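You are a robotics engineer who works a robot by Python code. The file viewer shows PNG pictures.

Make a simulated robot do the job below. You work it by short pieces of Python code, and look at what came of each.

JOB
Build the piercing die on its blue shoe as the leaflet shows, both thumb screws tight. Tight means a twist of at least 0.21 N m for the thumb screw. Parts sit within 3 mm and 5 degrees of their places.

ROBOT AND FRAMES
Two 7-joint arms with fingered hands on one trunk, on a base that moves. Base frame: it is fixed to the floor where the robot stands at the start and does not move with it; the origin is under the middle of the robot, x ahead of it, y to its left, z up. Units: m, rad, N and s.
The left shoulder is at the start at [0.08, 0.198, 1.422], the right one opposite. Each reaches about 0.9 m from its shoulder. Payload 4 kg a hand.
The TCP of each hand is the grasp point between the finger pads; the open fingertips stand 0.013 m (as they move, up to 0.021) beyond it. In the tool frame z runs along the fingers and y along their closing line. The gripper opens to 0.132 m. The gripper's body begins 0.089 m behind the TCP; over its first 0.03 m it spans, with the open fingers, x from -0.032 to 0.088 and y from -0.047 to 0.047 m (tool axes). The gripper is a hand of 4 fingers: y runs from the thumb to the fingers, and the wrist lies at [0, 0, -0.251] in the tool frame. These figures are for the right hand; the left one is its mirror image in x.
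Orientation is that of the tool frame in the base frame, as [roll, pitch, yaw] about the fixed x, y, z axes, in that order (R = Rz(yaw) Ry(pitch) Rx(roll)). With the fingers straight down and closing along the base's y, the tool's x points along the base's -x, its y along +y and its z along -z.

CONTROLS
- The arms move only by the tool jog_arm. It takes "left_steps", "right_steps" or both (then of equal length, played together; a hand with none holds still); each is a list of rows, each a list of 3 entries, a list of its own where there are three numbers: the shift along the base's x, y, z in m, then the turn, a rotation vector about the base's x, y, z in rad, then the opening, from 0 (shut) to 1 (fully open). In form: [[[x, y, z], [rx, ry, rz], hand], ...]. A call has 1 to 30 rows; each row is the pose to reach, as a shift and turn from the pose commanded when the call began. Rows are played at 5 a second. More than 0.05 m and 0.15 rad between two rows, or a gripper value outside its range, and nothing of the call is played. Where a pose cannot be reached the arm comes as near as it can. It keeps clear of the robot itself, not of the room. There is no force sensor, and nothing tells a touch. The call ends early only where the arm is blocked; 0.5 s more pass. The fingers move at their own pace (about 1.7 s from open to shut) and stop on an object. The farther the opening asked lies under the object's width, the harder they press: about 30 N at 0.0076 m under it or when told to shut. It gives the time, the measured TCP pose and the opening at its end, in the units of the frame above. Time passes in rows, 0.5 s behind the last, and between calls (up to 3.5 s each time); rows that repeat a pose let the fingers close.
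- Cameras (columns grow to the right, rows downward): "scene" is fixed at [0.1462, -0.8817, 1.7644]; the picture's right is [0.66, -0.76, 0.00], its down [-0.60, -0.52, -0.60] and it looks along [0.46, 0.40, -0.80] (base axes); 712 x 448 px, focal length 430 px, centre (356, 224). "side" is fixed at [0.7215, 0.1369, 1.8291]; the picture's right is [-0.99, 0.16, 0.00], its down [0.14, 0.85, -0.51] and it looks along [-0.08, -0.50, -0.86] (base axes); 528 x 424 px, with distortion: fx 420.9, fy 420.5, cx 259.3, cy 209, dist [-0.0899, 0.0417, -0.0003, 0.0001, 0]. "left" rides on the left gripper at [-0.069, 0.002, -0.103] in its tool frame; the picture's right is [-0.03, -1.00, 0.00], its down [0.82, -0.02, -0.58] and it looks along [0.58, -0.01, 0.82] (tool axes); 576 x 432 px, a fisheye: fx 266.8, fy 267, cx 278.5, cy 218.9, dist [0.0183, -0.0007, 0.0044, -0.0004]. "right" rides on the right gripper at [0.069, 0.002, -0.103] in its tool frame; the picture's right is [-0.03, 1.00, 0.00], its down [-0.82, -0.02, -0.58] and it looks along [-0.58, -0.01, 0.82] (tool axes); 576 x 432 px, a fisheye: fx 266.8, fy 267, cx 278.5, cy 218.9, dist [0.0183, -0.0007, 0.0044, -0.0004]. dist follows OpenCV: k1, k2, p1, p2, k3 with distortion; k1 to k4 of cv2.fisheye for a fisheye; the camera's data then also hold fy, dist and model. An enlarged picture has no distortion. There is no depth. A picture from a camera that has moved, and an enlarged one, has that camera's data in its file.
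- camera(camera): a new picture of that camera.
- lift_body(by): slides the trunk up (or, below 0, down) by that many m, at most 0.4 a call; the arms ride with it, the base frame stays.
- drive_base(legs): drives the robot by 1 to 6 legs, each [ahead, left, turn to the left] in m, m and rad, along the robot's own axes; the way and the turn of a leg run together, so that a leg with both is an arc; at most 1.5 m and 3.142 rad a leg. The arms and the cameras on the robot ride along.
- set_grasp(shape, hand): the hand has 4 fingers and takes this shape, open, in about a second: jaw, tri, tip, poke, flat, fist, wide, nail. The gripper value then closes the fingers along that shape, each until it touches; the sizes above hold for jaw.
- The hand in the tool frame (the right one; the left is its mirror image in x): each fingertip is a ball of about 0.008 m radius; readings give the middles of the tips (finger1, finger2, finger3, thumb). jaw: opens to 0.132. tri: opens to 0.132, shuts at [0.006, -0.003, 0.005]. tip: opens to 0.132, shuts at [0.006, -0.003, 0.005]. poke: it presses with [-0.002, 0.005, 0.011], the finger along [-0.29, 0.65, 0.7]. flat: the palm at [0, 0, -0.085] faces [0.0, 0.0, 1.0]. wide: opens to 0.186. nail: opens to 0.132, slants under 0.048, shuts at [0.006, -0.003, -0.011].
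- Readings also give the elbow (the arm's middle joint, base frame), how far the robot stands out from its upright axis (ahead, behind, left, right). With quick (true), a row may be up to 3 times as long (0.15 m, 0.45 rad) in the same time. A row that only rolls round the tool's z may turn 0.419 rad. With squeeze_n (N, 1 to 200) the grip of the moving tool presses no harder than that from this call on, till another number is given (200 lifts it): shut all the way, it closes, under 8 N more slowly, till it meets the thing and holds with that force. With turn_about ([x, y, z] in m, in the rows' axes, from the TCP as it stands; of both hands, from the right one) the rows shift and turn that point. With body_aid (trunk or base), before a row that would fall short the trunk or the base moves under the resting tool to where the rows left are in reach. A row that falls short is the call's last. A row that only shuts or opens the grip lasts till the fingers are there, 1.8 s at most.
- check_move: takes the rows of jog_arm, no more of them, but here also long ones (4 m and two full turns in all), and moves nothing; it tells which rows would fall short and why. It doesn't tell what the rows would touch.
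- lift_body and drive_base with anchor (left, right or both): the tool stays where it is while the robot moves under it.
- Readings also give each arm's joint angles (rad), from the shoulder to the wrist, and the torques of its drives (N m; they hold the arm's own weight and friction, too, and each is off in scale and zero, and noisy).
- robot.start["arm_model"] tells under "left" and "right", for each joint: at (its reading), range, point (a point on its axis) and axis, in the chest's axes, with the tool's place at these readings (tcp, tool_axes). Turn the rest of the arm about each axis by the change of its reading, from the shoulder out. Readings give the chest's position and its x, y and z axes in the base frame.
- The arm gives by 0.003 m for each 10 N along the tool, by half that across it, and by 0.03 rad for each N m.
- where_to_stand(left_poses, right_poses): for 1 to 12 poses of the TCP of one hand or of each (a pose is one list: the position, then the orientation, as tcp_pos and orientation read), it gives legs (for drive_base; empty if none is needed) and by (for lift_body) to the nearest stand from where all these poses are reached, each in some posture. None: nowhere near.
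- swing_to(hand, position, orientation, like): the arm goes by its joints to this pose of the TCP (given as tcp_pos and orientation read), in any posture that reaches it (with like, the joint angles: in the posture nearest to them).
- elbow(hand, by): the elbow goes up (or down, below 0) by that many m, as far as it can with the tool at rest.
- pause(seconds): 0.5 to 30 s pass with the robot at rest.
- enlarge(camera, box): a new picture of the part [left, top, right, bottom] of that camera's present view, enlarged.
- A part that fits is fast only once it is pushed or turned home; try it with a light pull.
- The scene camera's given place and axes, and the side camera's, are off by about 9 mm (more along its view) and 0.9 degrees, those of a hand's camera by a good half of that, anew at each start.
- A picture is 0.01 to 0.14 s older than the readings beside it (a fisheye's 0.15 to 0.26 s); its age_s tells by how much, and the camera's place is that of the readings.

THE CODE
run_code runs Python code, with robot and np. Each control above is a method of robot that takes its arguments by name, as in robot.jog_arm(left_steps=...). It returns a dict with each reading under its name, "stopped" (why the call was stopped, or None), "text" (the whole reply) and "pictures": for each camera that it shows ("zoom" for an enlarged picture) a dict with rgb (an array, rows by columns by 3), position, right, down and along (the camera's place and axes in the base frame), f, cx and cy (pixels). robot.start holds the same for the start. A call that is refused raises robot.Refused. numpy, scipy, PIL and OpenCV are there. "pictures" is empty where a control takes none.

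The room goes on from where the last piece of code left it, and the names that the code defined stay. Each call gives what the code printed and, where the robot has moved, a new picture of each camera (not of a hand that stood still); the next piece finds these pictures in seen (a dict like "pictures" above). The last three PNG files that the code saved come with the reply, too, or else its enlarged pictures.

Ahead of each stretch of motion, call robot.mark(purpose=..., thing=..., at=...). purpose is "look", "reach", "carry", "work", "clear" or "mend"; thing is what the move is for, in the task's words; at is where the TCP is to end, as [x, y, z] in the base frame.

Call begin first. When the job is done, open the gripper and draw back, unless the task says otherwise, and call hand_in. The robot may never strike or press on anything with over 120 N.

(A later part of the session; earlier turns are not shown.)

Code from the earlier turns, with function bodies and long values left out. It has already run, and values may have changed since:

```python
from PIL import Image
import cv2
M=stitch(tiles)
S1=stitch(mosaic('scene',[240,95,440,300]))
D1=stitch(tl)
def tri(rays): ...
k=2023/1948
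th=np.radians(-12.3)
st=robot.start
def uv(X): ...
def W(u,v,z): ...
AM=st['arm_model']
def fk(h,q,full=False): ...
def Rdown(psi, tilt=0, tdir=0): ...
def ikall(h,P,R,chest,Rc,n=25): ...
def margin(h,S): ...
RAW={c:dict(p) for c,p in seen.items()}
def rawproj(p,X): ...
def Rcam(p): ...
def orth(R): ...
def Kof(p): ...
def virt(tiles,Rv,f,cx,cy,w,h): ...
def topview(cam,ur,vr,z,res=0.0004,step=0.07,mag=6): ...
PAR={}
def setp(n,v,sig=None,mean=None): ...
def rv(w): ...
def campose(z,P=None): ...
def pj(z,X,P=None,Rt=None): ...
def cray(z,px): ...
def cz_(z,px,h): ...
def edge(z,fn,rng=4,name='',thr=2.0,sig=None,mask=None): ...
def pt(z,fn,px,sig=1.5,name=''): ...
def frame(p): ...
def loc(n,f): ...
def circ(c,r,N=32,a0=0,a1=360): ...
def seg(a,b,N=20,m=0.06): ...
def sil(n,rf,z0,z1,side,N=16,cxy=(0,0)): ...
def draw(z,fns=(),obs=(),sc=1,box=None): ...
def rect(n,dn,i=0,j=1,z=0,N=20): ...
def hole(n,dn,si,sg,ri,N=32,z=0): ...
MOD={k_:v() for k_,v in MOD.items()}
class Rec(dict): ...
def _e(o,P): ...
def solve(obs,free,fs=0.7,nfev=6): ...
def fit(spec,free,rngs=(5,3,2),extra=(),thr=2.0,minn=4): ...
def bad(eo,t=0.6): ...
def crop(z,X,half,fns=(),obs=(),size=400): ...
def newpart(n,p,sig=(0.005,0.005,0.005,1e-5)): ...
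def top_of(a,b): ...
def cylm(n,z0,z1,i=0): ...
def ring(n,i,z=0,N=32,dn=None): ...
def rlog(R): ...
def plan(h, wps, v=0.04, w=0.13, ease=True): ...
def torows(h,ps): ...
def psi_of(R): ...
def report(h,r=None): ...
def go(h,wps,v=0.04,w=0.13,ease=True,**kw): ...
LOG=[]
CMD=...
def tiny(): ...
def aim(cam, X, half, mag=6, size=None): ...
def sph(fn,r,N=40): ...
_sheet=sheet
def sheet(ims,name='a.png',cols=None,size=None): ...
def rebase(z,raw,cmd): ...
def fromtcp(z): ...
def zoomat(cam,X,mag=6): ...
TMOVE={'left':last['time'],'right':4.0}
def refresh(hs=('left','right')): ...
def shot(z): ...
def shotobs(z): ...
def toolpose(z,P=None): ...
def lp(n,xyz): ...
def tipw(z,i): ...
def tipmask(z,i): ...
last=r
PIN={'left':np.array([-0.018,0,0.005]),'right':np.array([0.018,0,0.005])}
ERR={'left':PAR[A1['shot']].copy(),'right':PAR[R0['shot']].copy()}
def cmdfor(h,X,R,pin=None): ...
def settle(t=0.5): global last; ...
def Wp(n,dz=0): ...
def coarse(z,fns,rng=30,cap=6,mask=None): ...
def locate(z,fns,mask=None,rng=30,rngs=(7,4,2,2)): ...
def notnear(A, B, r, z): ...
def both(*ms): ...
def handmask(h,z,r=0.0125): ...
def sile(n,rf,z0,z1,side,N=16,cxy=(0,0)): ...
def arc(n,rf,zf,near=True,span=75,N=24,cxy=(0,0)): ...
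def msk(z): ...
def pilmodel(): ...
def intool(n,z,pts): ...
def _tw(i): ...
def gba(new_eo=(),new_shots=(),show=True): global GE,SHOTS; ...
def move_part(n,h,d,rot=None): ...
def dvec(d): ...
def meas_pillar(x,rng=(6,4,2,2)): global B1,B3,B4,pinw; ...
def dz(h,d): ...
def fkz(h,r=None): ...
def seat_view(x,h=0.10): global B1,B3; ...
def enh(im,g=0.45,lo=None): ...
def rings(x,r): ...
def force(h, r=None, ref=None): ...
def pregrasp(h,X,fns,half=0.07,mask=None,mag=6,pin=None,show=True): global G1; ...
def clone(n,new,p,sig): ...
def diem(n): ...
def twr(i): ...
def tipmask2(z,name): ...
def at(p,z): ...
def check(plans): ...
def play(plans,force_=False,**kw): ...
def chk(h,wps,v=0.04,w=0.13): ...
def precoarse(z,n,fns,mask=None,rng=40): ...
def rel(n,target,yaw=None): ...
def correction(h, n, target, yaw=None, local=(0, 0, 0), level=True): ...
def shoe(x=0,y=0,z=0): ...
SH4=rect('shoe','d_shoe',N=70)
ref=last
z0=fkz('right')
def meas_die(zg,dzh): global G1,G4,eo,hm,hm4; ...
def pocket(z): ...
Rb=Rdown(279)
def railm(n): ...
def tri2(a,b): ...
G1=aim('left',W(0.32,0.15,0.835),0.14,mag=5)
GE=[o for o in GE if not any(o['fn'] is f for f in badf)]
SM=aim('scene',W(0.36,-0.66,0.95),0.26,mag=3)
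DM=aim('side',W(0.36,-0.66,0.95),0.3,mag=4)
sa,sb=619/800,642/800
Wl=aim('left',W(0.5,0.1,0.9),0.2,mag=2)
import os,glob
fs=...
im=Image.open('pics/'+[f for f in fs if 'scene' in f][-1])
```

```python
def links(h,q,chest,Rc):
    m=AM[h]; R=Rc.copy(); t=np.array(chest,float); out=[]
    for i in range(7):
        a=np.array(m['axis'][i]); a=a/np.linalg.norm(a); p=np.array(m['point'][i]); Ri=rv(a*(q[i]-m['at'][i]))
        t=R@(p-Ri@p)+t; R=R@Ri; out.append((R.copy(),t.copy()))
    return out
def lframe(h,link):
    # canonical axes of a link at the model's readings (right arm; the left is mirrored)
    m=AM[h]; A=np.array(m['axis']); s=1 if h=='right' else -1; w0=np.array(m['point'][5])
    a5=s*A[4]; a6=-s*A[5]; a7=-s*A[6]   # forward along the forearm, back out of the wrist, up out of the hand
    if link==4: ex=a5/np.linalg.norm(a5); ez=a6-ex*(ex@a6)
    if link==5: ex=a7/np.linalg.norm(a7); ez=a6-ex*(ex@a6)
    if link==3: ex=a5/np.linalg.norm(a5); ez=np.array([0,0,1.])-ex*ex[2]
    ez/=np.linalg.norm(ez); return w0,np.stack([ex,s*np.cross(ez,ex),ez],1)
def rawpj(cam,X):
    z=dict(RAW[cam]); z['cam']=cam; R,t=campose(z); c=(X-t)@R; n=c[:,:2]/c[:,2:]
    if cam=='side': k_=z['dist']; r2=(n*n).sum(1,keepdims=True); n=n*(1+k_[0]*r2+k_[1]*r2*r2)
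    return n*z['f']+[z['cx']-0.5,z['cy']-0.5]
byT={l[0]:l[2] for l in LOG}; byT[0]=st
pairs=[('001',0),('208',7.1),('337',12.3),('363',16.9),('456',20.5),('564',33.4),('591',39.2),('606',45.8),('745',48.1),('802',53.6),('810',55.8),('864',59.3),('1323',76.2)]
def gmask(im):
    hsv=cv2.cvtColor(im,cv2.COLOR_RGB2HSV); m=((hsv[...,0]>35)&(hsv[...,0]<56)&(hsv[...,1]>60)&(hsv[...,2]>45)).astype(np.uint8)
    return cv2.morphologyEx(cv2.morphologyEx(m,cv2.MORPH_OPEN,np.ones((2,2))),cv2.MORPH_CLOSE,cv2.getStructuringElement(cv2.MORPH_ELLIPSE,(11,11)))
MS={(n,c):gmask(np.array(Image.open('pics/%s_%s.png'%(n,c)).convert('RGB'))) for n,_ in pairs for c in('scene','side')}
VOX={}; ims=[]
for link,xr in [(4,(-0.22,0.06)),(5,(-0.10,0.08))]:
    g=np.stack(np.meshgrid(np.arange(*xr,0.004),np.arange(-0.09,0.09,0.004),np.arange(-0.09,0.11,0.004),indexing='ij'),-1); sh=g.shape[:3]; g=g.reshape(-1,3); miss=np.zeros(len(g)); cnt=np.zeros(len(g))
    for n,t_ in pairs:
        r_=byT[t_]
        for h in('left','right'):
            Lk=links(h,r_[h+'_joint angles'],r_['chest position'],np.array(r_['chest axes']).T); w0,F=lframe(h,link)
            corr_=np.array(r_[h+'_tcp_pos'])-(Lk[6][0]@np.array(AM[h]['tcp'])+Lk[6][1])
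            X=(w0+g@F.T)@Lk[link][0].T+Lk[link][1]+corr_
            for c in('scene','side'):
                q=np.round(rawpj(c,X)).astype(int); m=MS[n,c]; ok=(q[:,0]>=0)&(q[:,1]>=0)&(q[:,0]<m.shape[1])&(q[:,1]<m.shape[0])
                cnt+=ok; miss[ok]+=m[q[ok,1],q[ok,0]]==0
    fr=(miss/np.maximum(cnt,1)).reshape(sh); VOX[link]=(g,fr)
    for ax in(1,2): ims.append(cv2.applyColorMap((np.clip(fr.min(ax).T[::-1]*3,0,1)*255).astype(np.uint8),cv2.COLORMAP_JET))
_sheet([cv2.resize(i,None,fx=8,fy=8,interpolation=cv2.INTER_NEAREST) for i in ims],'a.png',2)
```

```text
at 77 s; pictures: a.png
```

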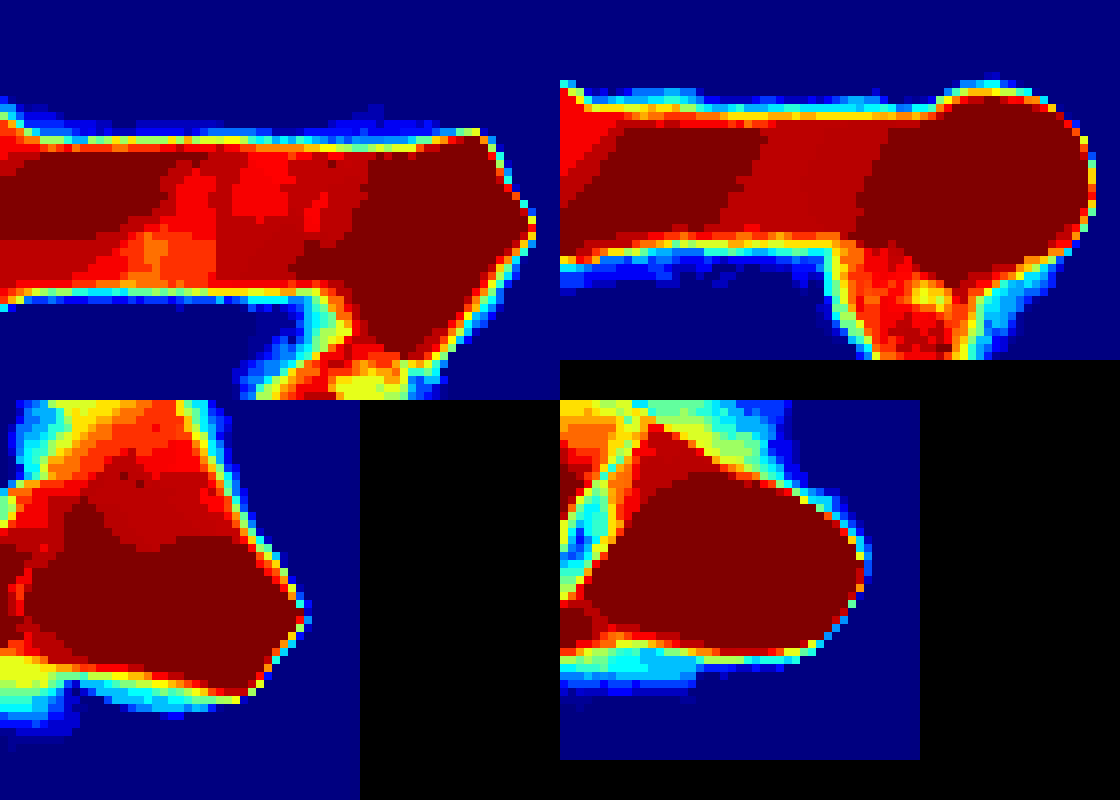

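```python
HP=PAR['d_shoe'][4]
Xb=Wp('bush',-0.005); Pg=cmdfor('left',Xb,Rb); print(uv(Pg),uv(CMD['left'][0]),last['chest position'])
chk('left',[(Pg+[0,0,0.012],None,None)],v=0.025); chk('left',[(Pg,None,None)],v=0.025)
```

```text
[0.3277 0.1371 0.8406] [0.325  0.136  0.9345] [0.3079, -0.3176, 1.4173]
every row is in reach
left hand would fall short: row 5 (row 5: the arm is stretched; short by 0.013 m and 0.0 rad; the last pose is in reach with the trunk moved by -0.15 m; with body_aid the robot looks for a place from which the rows are in reach)
at 77 s; pictures: scene, side
```

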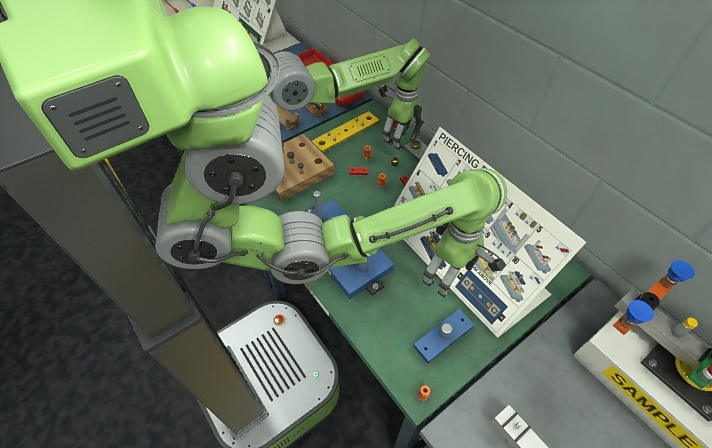

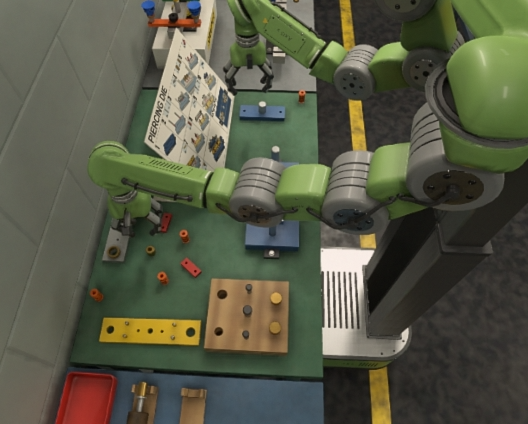

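```python
def lift(by,**kw):
    global last
    z0=last['chest position'][2]; r=robot.lift_body(by=by,**kw); last=r; anc=kw.get('anchor')
    for h in CMD:
        if anc not in(h,'both'): CMD[h]=(CMD[h][0]+[0,0,by],)+CMD[h][1:]
        TMOVE[h]=r['time']; report(h)
    LOG.append((r['time'],dict(CMD),{k:v for k,v in r.items() if k!='pictures'}))
    if r['stopped']: raise RuntimeError(r['stopped'])
robot.mark(purpose='reach',thing='large die bush',at=list(Pg))
lift(-0.05)
go('left',[(Pg+[0,0,0.012],None,None)],v=0.018)
e,d=pregrasp('left',Xb,MOD['gry']+MOD['bush']+MOD['rail2']+MOD['spr1']+MOD['rail1'],0.10,mag=5)
```

```text
left t 78.0 cmd [0.325  0.136  0.8845] psi 279.0 read-cmd mm [-1.8  1.2  2.3] rot [ 0.003 -0.001 -0.001] open 0.0341 chest z 1.3714
   q [-0.222, 0.637, 0.302, 0.663, 2.503, 1.955, -0.262] tau [2.28, 15.33, 12.21, 5.57, -0.15, 0.01, 0.06]
right t 78.0 cmd [ 0.09 -0.29  0.95] psi 280.0 read-cmd mm [ 0.2 -1.3  2.3] rot [-0.002 -0.004 -0.002] open 0.0675 chest z 1.3714
   q [0.459, -0.538, 1.26, 1.223, 2.145, 2.52, -1.628] tau [-1.6, 9.09, 13.84, 4.28, 0.14, 0.1, 0.22]
left t 79.1 cmd [0.3277 0.1371 0.8526] psi 279.0 read-cmd mm [-0.6  0.4  1.7] rot [ 0.005  0.    -0.001] open 0.0341 chest z 1.3715
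   q [-0.218, 0.723, 0.175, 0.59, 2.58, 1.792, -0.187] tau [2.66, 15.12, 12.2, 5.76, -0.17, 0.01, 0.05]
locate ('left', 79.1) [-0.4  2.4 -0.3 -2.2 -0.3  2.1] sd [0.4 1.3 0.4 0.  0.  0.1] n 143 med 0.39 coarse [-4  5]
target - pinch (tool) mm [ 0.4  0.5 11.7]
at 80 s; pictures: scene, right, left, side, a.png
```

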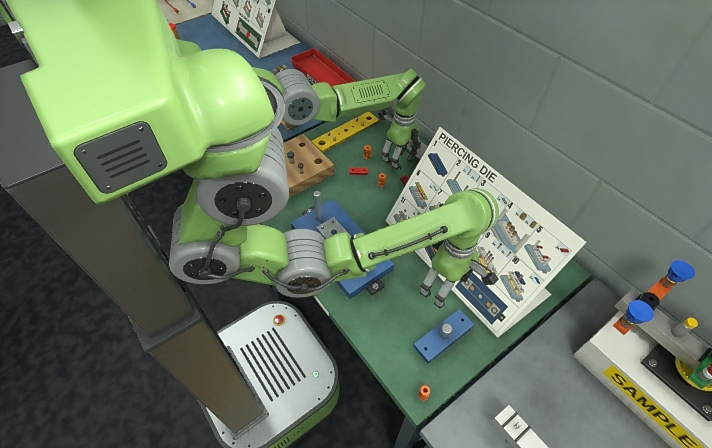

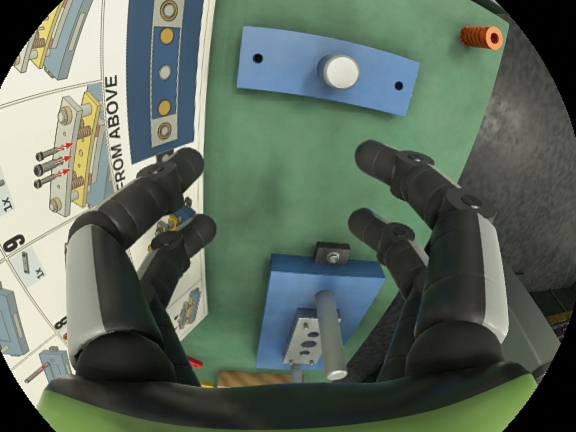

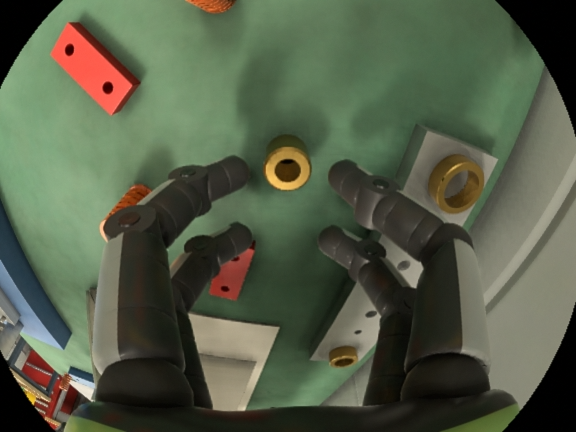

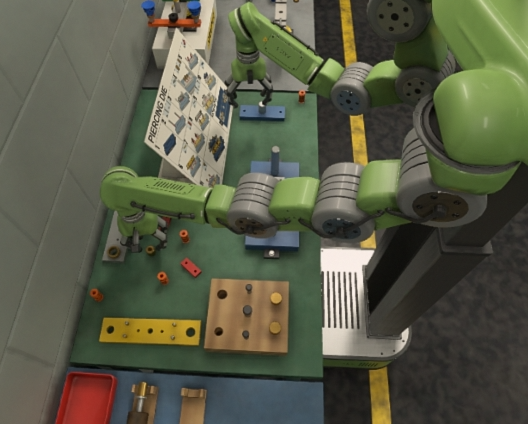

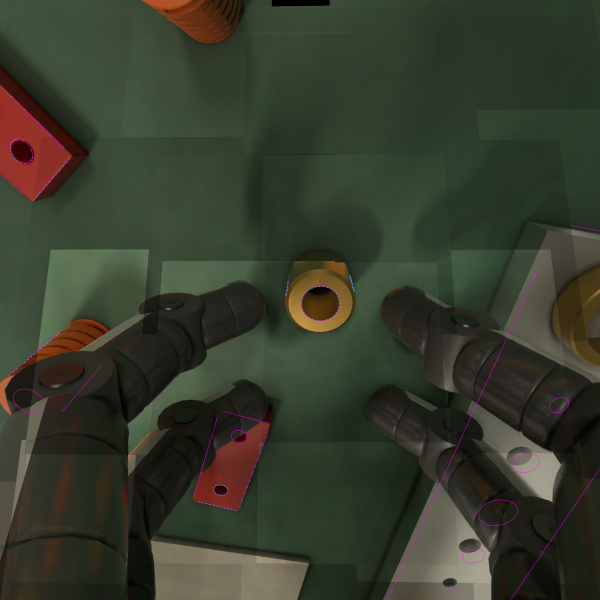

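```python
# refit the grey plate (its height was poorly known) and the bush's rims
gf=MOD['gry']; GE=[o for o in GE if not any(o['fn'] is f for f in gf)]
hm=handmask('left',G1); e=locate(G1,MOD['bush']+MOD['rail2']+MOD['rail1'],hm,rng=3,rngs=(3,2))
X=cz_(D1,pj(D1,W(*PAR['gry'][:3])),0.836); setp('gry',list(uv(X))+[PAR['gry'][3]],0.01)
eg,sd=fit([(D1,gf),(G1,gf,hm)],['gry','d_gry'],(14,8,4,2)); print(PAR['gry'],PAR['d_gry'],bad(eg))
gba(e+eg,[G1],show=False); print(PAR['gry'],PAR['bush'],PAR['d_bush']); ERR['left']=PAR[G1['shot']].copy()
p,R=toolpose(G1); d=Wp('bush',-0.005)-p-R@PIN['left']; print(d)
Gb=aim('left',Wp('bush'),0.025); sheet([draw(Gb,[circ(Wp('bush'),r_,60) for r_ in(PAR['d_bush'][1],0.010)]+[circ(Wp('bush',-0.0012),0.0112,60),circ(Wp('bush',-0.0186),0.0112,60)])],'a.png',1,600)
go('left',[(CMD['left'][0]+d,None,None)],v=0.006)
r=go('left',[(None,None,0.0)],ease=False,squeeze_n=15); print(r['left_fingertips'])
```

```text
locate ('left', 79.1) [-0.2  5.  -0.7 -2.1 -0.3  2. ] sd [0.4 1.3 0.3 0.  0.  0.1] n 125 med 0.38 coarse [1 0]
[ 0.4184  0.0683  0.8343 -1.5636] [0.2403 0.0583 0.0291 0.008  0.005  0.0583 0.0035] []
[ 0.4188  0.0684  0.8345 -1.5631] [ 0.3228  0.1539  0.843  -0.    ] [0.0113 0.0061]
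[-0.0007 -0.0003 -0.0116]
left t 80.5 cmd [0.3271 0.1367 0.841 ] psi 279.0 read-cmd mm [ 0.6 -0.2  0.7] rot [ 0.003 -0.001 -0.001] open 0.0341 chest z 1.3715
   q [-0.222, 0.754, 0.129, 0.56, 2.608, 1.733, -0.157] tau [2.25, 15.16, 12.44, 6.11, -0.25, 0.08, 0.02]
left t 81.9 cmd [0.3271 0.1367 0.841 ] psi 279.0 read-cmd mm [ 0.3 -0.2  0.3] rot [ 0.003 -0.001 -0.001] open 0.0189 chest z 1.3715
   q [-0.22, 0.752, 0.129, 0.562, 2.608, 1.733, -0.157] tau [2.42, 15.66, 12.29, 5.82, -0.26, 0.06, -0.02]
[[-0.0187, 0.0142, 0.0044], [0.018, 0.0059, -0.0003], [0.0182, -0.0058, 0.0002], [-0.0183, -0.0173, 0.0038]]
at 82 s; pictures: scene, left, side, a.png
```

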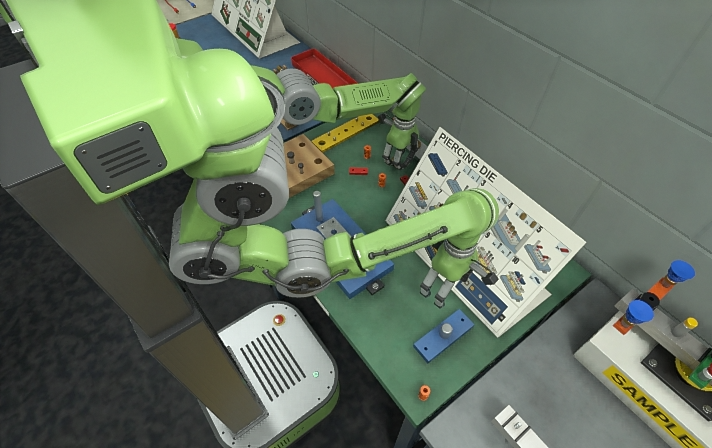

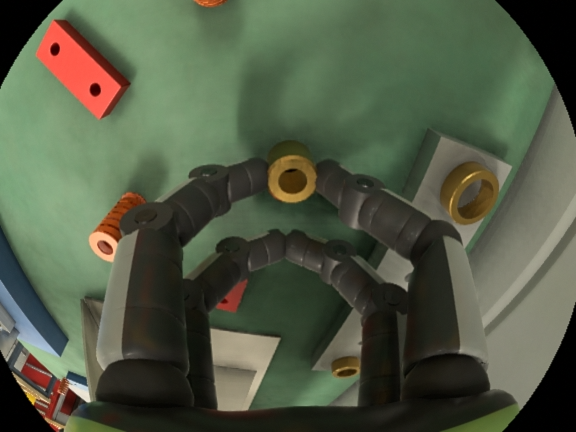

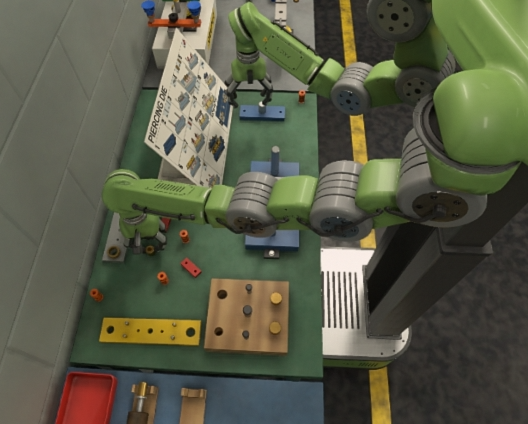

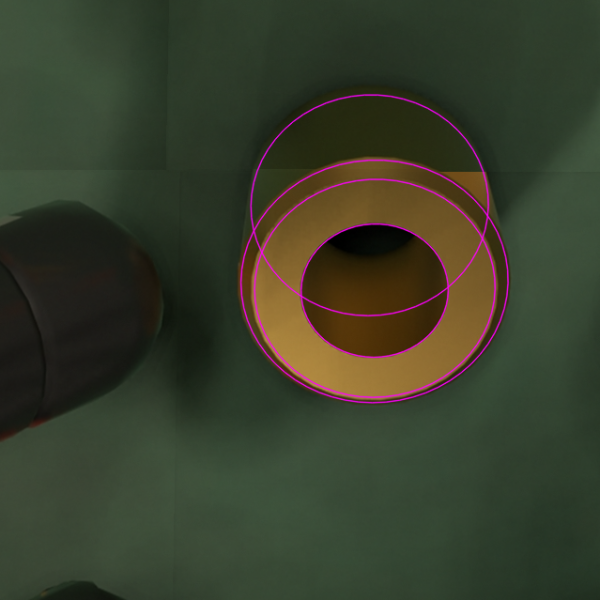

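```python
def die(x=0,y=0,z=0):
    o,R=frame(PAR['dieS']); return o+R@np.array([x,y,z])
Pg=CMD['left'][0].copy(); ERR['left']=np.array([0,0.003,0.001,-0.0011,-0.0008,0.0012]); Rb=Rdown(270)
Ph=cmdfor('left',die(0,0,0.0168+0.005),Rb)
robot.mark(purpose='carry',thing='large die bush',at=list(Ph-[0,0,0.012]))
go('left',[(Pg+[0,0,0.03],None,None,0.02),(W(0.28,0.135,0.905),None,None),(W(0.15,0.095,0.912),None,None),(W(0.095,0.01,0.912),Rb,None),(W(0.05,-0.02,0.912),None,None),(Ph+[0,0,0.013],None,None,0.025),(Ph,None,None,0.01)])
settle(); refresh()
G1=aim('left',die(0,0,0.005),0.07); G3=aim('side',die(0,0,0.01),0.05); G4=aim('right',die(0,0,0.01),0.07)
sheet([draw(g,MOD['dieS']) for g in(G1,G3,G4)],'a.png',3,600)
```

```text
left t 85.8 cmd [ 0.0056 -0.0224  0.8922] psi 270.0 read-cmd mm [-1.3 -0.3  0.3] rot [-0.002 -0.     0.   ] open 0.0189 chest z 1.3719
   q [-0.883, -0.276, 0.754, 1.433, 2.19, 2.459, -0.072] tau [2.59, 6.07, 10.71, 5.86, -0.21, 0.07, -0.02]
at 86 s; pictures: scene, left, side, a.png
```

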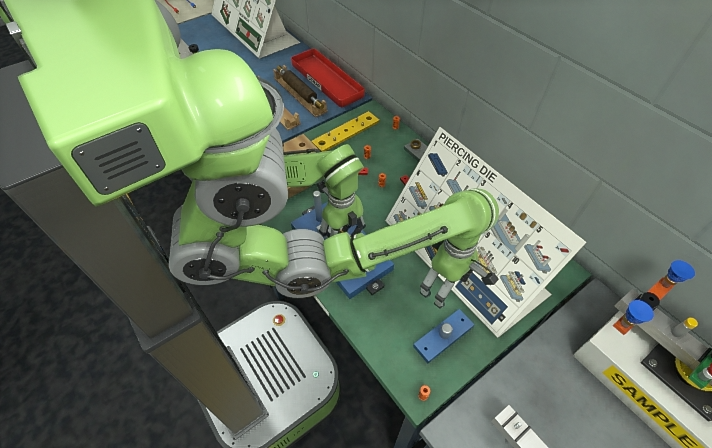

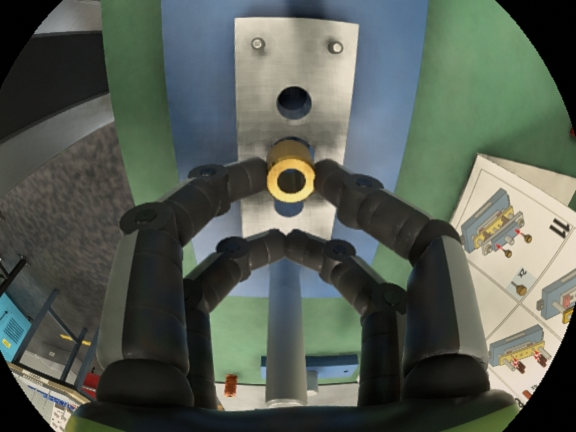

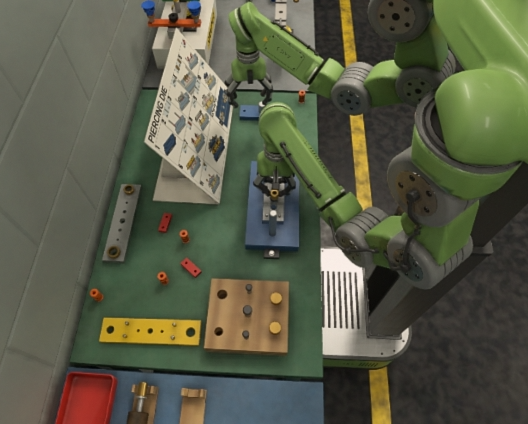

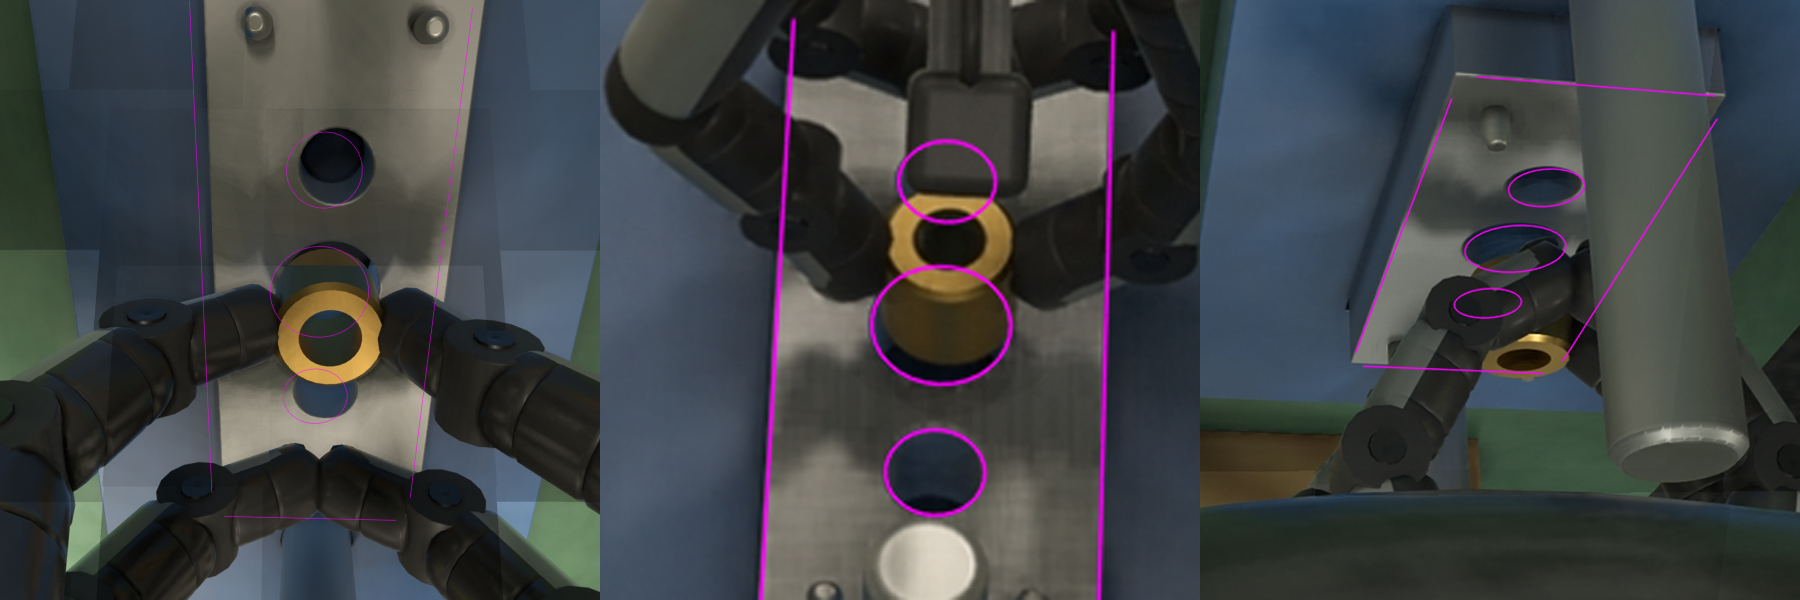

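```python
def bushm(n='hb'):
    d=lambda P:P['d_'+n]
    top=[loc(n,lambda P:circ([0,0,0],d(P)[1],40)),loc(n,lambda P:circ([0,0,0],d(P)[2],48))]
    bot=[arc(n,lambda P:d(P)[0],lambda P:-d(P)[3]+0.0013,True,60)]
    return top,bot
setp('d_hb',[0.01135,0.0061,0.0100,0.0218],[0.0001,0.00005,0.0001,0.001]); bt,bb=bushm()
DIE=rect('dieS','d_die',N=50)+MOD['dieS'][4:]
pinw=CMD['left'][0]+Rb@PIN['left']
def occ(z,h='left',r=0.0135,up=0.005,dn=0.015): return both(handmask(h,z),notnear(pinw+[0,0,up],pinw-[0,0,dn],r,z))
G1=aim('left',die(0.005,0,0.005),0.095)
e1=locate(G1,DIE+SH4,occ(G1),rng=60,rngs=(10,6,3,2)); ERR['left']=PAR[G1['shot']].copy()
m4=both(occ(G4),notnear(shoe(-HP),shoe(-HP,0,0.106),0.013,G4)); e4=locate(G4,DIE,m4,rng=20)
p,R=toolpose(G1); setp('hb',list(uv(p+R@PIN['left']+[0,0,0.005]))+[0,0,0],[0.003,0.003,0.003,1e-5,0.05,0.05])
precoarse(G1,'hb',bt); 
eo,sd=fit([(G1,bt),(G3,bt[:1])],['hb'],(8,4,2)); rel('hb',die())
eo,sd=fit([(G1,bt+bb),(G3,bt[:1]+bb),(G4,bt[:1])],['hb'],(6,4,2,2)); rel('hb',die()); print(sd,bad(eo))
o,R=frame(PAR['hb']); print('lower end',(uv(o+R@[0,0,-0.0218])-uv(die()))*1000)
sheet([crop(g,die(0,0,0.012),0.025,DIE+bt+bb,eo,600) for g in(G1,G3,G4)],'a.png',3,600)
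```

```text
locate ('left', 85.8) [-5.2 -0.8  0.9 -2.5  0.1  1.7] sd [0.3 0.6 0.4 0.  0.  0. ] n 238 med 0.54 coarse [17  3]
locate ('right', 78.0) [ 0.5  0.9 -4.3 -1.6  0.1  0.5] sd [2.  2.8 1.7 0.6 0.9 0.9] n 94 med 0.33 coarse [0 8]
hb - target mm [-1.29  2.21 30.3 ] tilt [-0.0168  0.0051]
hb - target mm [-1.27  2.13 30.02] tilt [-0.0094  0.0073]
{'hb': array([0.    , 0.    , 0.0001, 0.    , 0.0021, 0.0027])} [('left0', 0.7), ('left1', 1.4), ('side1', 0.8), ('right0', 0.8)]
lower end [-1.4283  1.9232  8.22  ]
at 86 s; pictures: a.png
```

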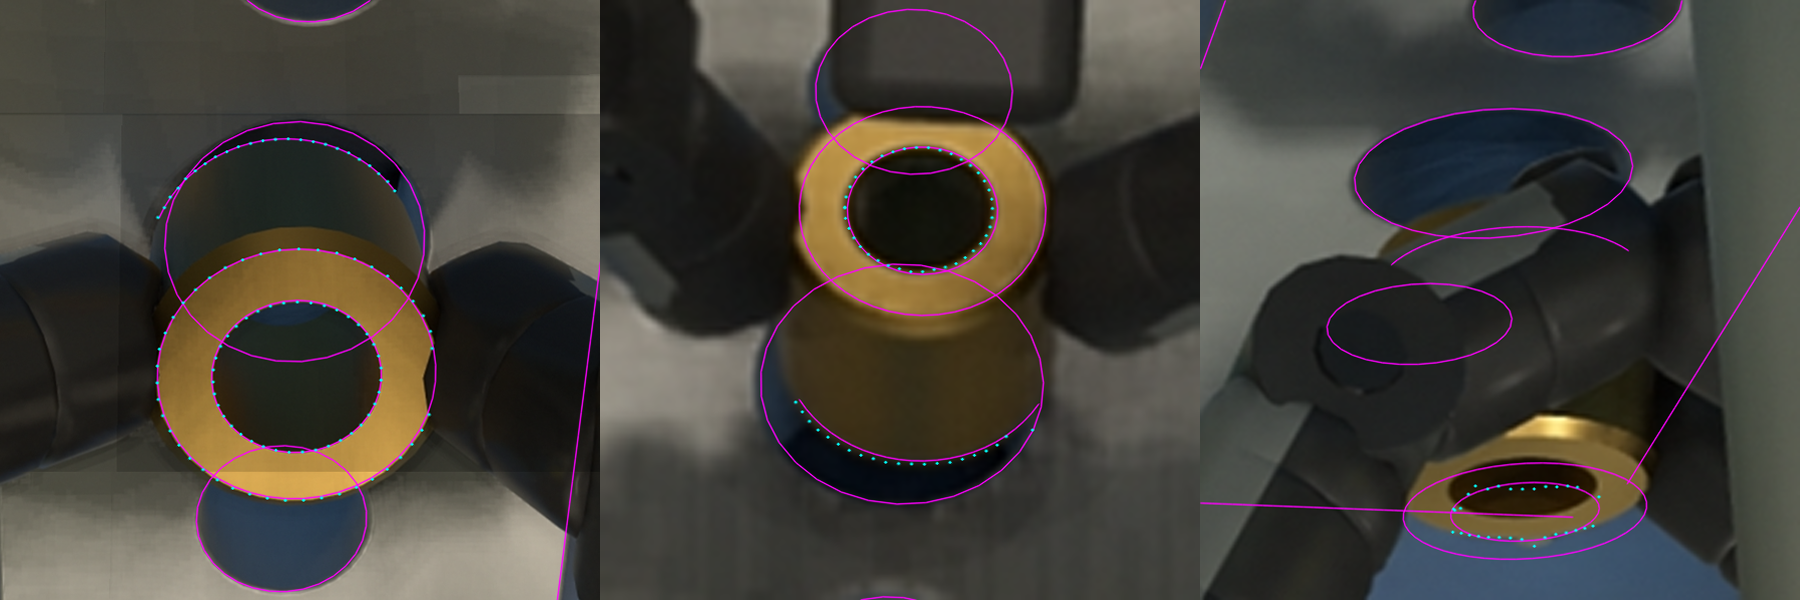

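```python
setp('d_hb',[0.01135,0.0061,0.0100,0.0218],[0.0002,0.0002,0.0002,0.0005])
t_=campose(G1)[1]; o=W(*PAR['hb'][:3]); o=o+0.0023*(o-t_)/np.linalg.norm(o-t_); PAR['hb'][:3]=uv(o); PAR['d_hb'][:3]*=1.018
eo,sd=fit([(G1,bt+bb),(G3,bt[:1]+bb),(G4,bt[:1])],['hb','d_hb'],(5,4,2,2)); rel('hb',die()); print(PAR['d_hb'],bad(eo))
o,R=frame(PAR['hb']); print('lower end',(uv(o+R@[0,0,-PAR['d_hb'][3]])-uv(die()))*1000, intool('hb',G1,[[0,0,0]]))
sheet([crop(g,die(0,0,0.012),0.025,DIE+bt+bb,eo,600) for g in(G1,G3,G4)],'a.png',3,500)
```

```text
hb - target mm [-1.11  1.18 28.29] tilt [-0.0017  0.0104]
[0.0115 0.0062 0.0103 0.022 ] []
lower end [-1.3356  1.1387  6.3413] [[-0.0186 -0.0005 -0.0011]]
at 86 s; pictures: a.png
```

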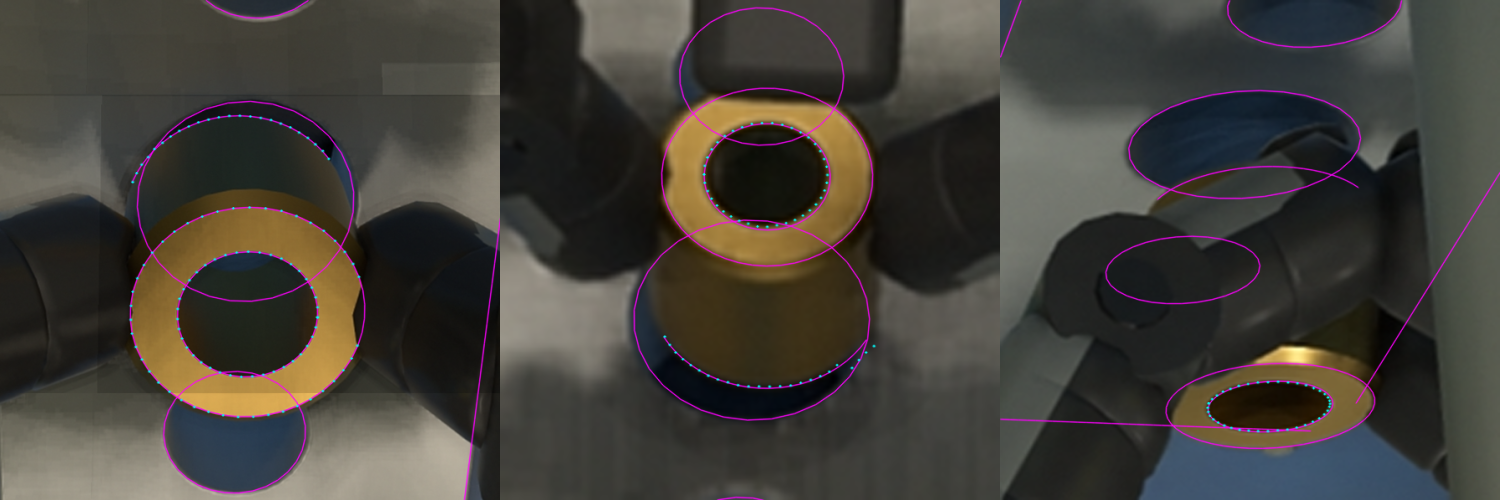

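```python
def insert(h,n,local,target,gap,depth,level=True,yaw=None,v=0.003):
    # centre the held part while still 'gap' above the target, then go straight down to 'depth' under it
    global ref,z0
    p1,R1=correction(h,n,np.array(target)+[0,0,gap],yaw,local,level); ref=last; z0=fkz(h); c0=CMD[h][0].copy(); g=CMD[h][2]
    rows=plan(h,[(p1,R1,None)],v=0.003,ease=False); rows+=[(p1-[0,0,0.0004],R1,g)]
    nn=int(np.ceil((gap+depth)/v)); rows+=[(p1-[0,0,(gap+depth)*(i+1)/nn],R1,g) for i in range(nn)]
    play({h:rows}); print('fk moved',np.round((fkz(h)-z0)*1000,1),'cmd dz %.1f'%((CMD[h][0]-c0)[2]*1000),'F',np.round(force(h,ref=ref),1))
insert('left','hb',(0,0,-0.022),die(),0.003,0.0068)
settle(); G3=aim('side',die(0,0,0.01),0.03); refresh(['left']); G1=aim('left',die(0,0,0.01),0.03); sheet([G1,G3],'a.png',2,400)
```

```text
left t 88.0 cmd [ 0.0067 -0.0236  0.879 ] psi 270.0 read-cmd mm [-0.4  0.5  1. ] rot [ 0.     0.001 -0.001] open 0.0189 chest z 1.3719
   q [-0.888, -0.257, 0.702, 1.436, 2.227, 2.393, -0.021] tau [2.28, 5.8, 10.8, 6.34, -0.2, 0.03, 0.02]
fk moved [  1.7  -0.7 -13.4] cmd dz -13.1 F [ 0.6 -0.3 -0.9]
at 89 s; pictures: scene, left, side, a.png
```

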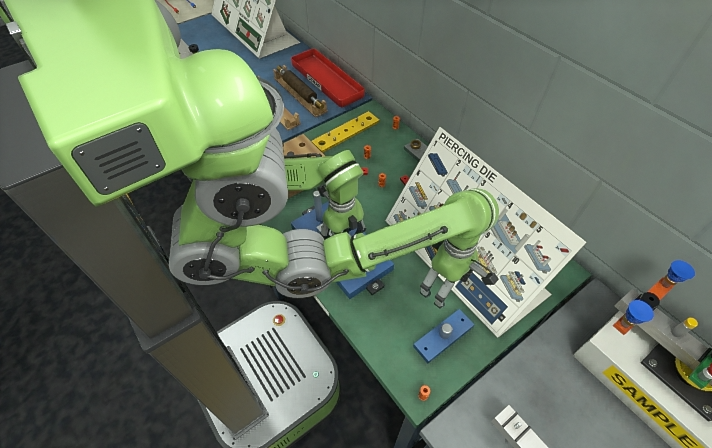

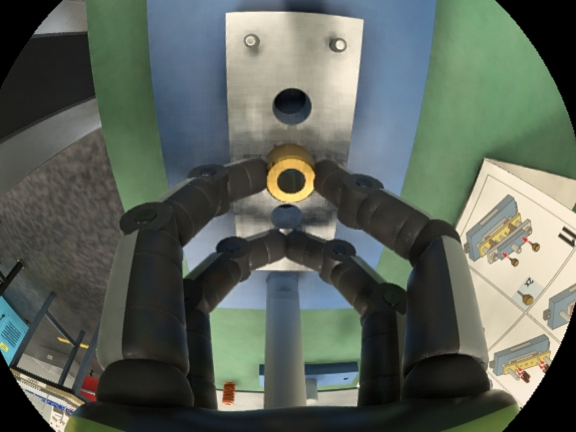

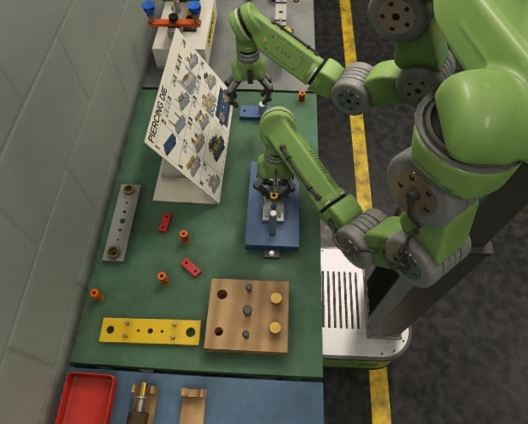

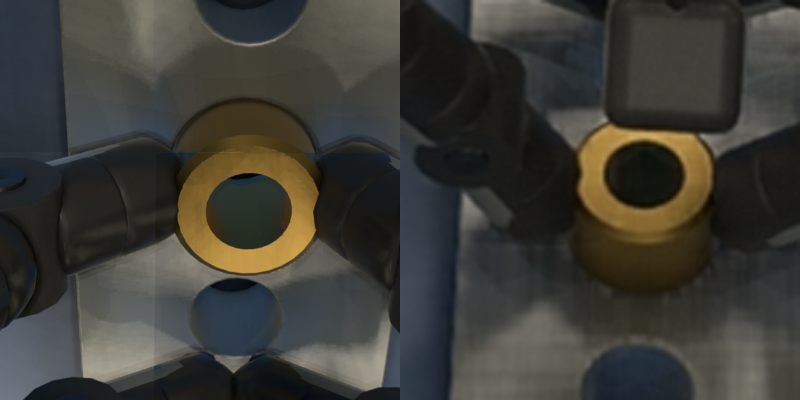

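```python
robot.mark(purpose='clear',thing='large die bush',at=list(dz('left',0.03)))
go('left',[(None,None,0.032)],ease=False)
settle(); refresh(['left']); G3=aim('side',die(0,0,0.0),0.03); G1=aim('left',die(0,0,0.0),0.03); sheet([G1,G3],'a.png',2,400)
```

```text
left t 90.2 cmd [ 0.0067 -0.0236  0.879 ] psi 270.0 read-cmd mm [-0.5  0.5  1.4] rot [-0.001  0.001 -0.001] open 0.0313 chest z 1.3719
   q [-0.888, -0.258, 0.703, 1.438, 2.227, 2.393, -0.021] tau [2.44, 5.71, 10.17, 5.79, -0.27, 0.08, -0.01]
at 91 s; pictures: scene, left, side, a.png
```

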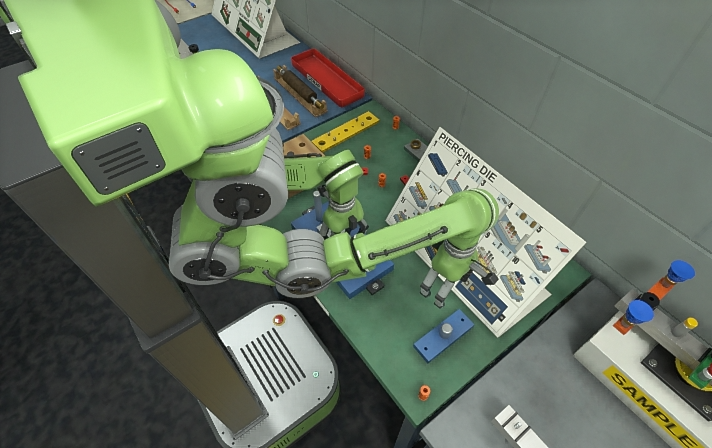

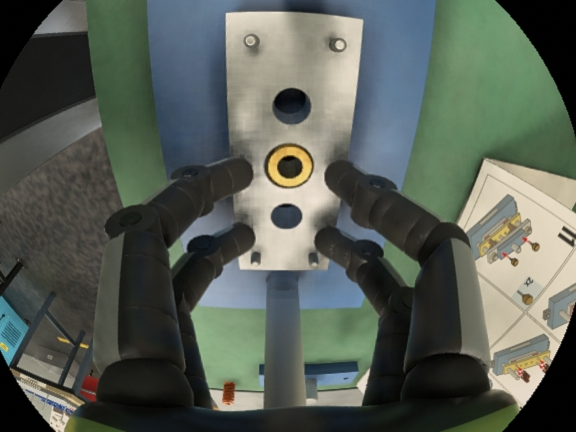

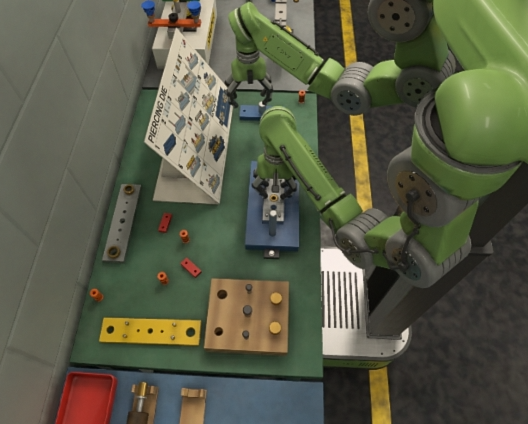

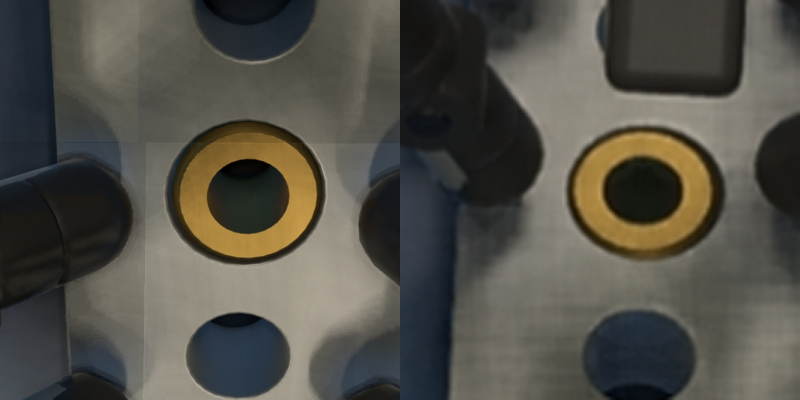

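```python
G1=aim('left',die(0.0,0,0.0),0.10); hm=handmask('left',G1)
e1=locate(G1,DIE[:4]+DIE[5:]+SH4,hm,rng=30,rngs=(10,6,3,2)); GdL=G1
S3=aim('side',die(0,0,0),0.1)
setp('d_pin',[0.0585,0.017,0.008,0.0015,0.003],[0.002,0.002,0.003,0.0005,0.0005])
PINS=[(sx,sy) for sx in(1,-1) for sy in(1,-1)]
def pintop(n,dn,sx,sy): return loc(n,lambda P:circ([sx*P[dn][0],sy*P[dn][1],P[dn][2]],P[dn][3],20))
def pinbase(n,dn,sx,sy): return loc(n,lambda P:circ([sx*P[dn][0],sy*P[dn][1],0],P[dn][4],20))
sheet([crop(G1,die(0.0585*sx,0.017*sy,0.004),0.012,[pintop('dieS','d_pin',sx,sy),pinbase('dieS','d_pin',sx,sy)],size=300) for sx,sy in PINS],'a.png',4,300)
def segdist(A,B,Pn):
    d=B-A; t=np.clip((Pn-A)@d/(d@d),0,1); return np.linalg.norm(Pn-A-t[:,None]*d,axis=1).min()
LEAF=np.array([W(0.158+0.148*a,v_,0.826+0.2595*a) for a in np.linspace(0,1,30) for v_ in np.linspace(-0.426,-0.006,85)])
def armclear(h,q,chest,Rc):
    P,R,pts,axs=fk(h,q,True); w=chest+Rc@pts[5]; a5=Rc@axs[4]*(1 if h=='right' else -1)
    return segdist(w,w-0.22*a5,LEAF),np.degrees(np.arcsin(a5[2]))
def stand(u_,v_,hd,cz): return W(u_,v_,cz),rv([0,0,th+np.radians(hd)])
B=[W(0.397,-0.309,0.838),W(0.395,-0.3825,0.838)]
for h,su,sv,hd in [('right',-0.2,-0.1,0),('right',-0.18,-0.05,0),('right',-0.16,0.03,0),('right',-0.14,0.08,0),('right',-0.24,-0.1,20),('right',-0.2,0.0,20),('left',-0.17,-0.1,-35)]:
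    ch,Rc_=stand(su,sv,hd,1.425)
    for Xb in B:
        R=Rdown(180 if h=='right' else 0); P=Xb-R@PIN[h]; S=ikall(h,P,R,ch,Rc_,n=120); lo,hi=np.array(AM[h]['range']).T
        if len(S)==0: print(h,su,sv,hd,'none'); continue
        c=np.array([armclear(h,q,ch,Rc_) for q in S]); mg=np.minimum(S-lo,hi-S)[:,:6].min(1); j=np.where(mg>0.08,c[:,0],0).argmax()
        print(h,su,sv,hd,'clear %.3f..%.3f'%(c[:,0].min(),c[:,0].max()),'best',np.round(c[j],3),np.round(S[j],2))
```

```text
locate ('left', 90.2) [-5.6 -0.5  0.3 -2.   0.4  2.2] sd [0.3 0.4 0.4 0.  0.  0. ] n 268 med 0.46 coarse [-5  0]
right -0.2 -0.1 0 clear 0.030..0.053 best [  0.048 -21.147] [0.02 0.65 0.39 0.16 2.74 1.42 1.14]
right -0.2 -0.1 0 clear 0.033..0.070 best [  0.05  -22.963] [0.16 0.72 0.33 0.12 2.75 1.38 1.02]
right -0.18 -0.05 0 clear 0.022..0.049 best [  0.046 -20.285] [0.12 0.5  0.6  0.12 2.73 1.44 1.04]
right -0.18 -0.05 0 clear 0.028..0.052 best [  0.048 -21.341] [0.26 0.61 0.46 0.13 2.74 1.42 0.91]
right -0.16 0.03 0 clear 0.022..0.050 best [  0.045 -18.811] [0.28 0.46 0.62 0.17 2.72 1.47 0.87]
right -0.16 0.03 0 clear 0.033..0.074 best [  0.052 -22.313] [0.41 0.69 0.35 0.13 2.74 1.4  0.76]
right -0.14 0.08 0 clear 0.021..0.050 best [  0.047 -19.631] [0.38 0.44 0.66 0.12 2.72 1.46 0.77]
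right -0.14 0.08 0 clear 0.038..0.074 best [  0.055 -22.881] [0.51 0.75 0.28 0.15 2.75 1.38 0.67]
right -0.24 -0.1 20 clear 0.021..0.049 best [  0.044 -18.849] [0.45 0.46 0.62 0.16 2.72 1.47 1.05]
right -0.24 -0.1 20 clear 0.025..0.051 best [  0.047 -20.436] [0.59 0.55 0.52 0.14 2.73 1.44 0.92]
right -0.2 0.0 20 clear 0.015..0.048 best [  0.045 -18.701] [0.66 0.32 0.81 0.12 2.71 1.48 0.84]
right -0.2 0.0 20 clear 0.025..0.052 best [  0.048 -19.735] [0.79 0.51 0.56 0.15 2.72 1.45 0.71]
left -0.17 -0.1 -35 clear 0.027..0.058 best [  0.052 -18.747] [-0.06  0.5   0.56  0.19  2.71  1.48  1.82]
left -0.17 -0.1 -35 none
at 91 s; pictures: a.png
```

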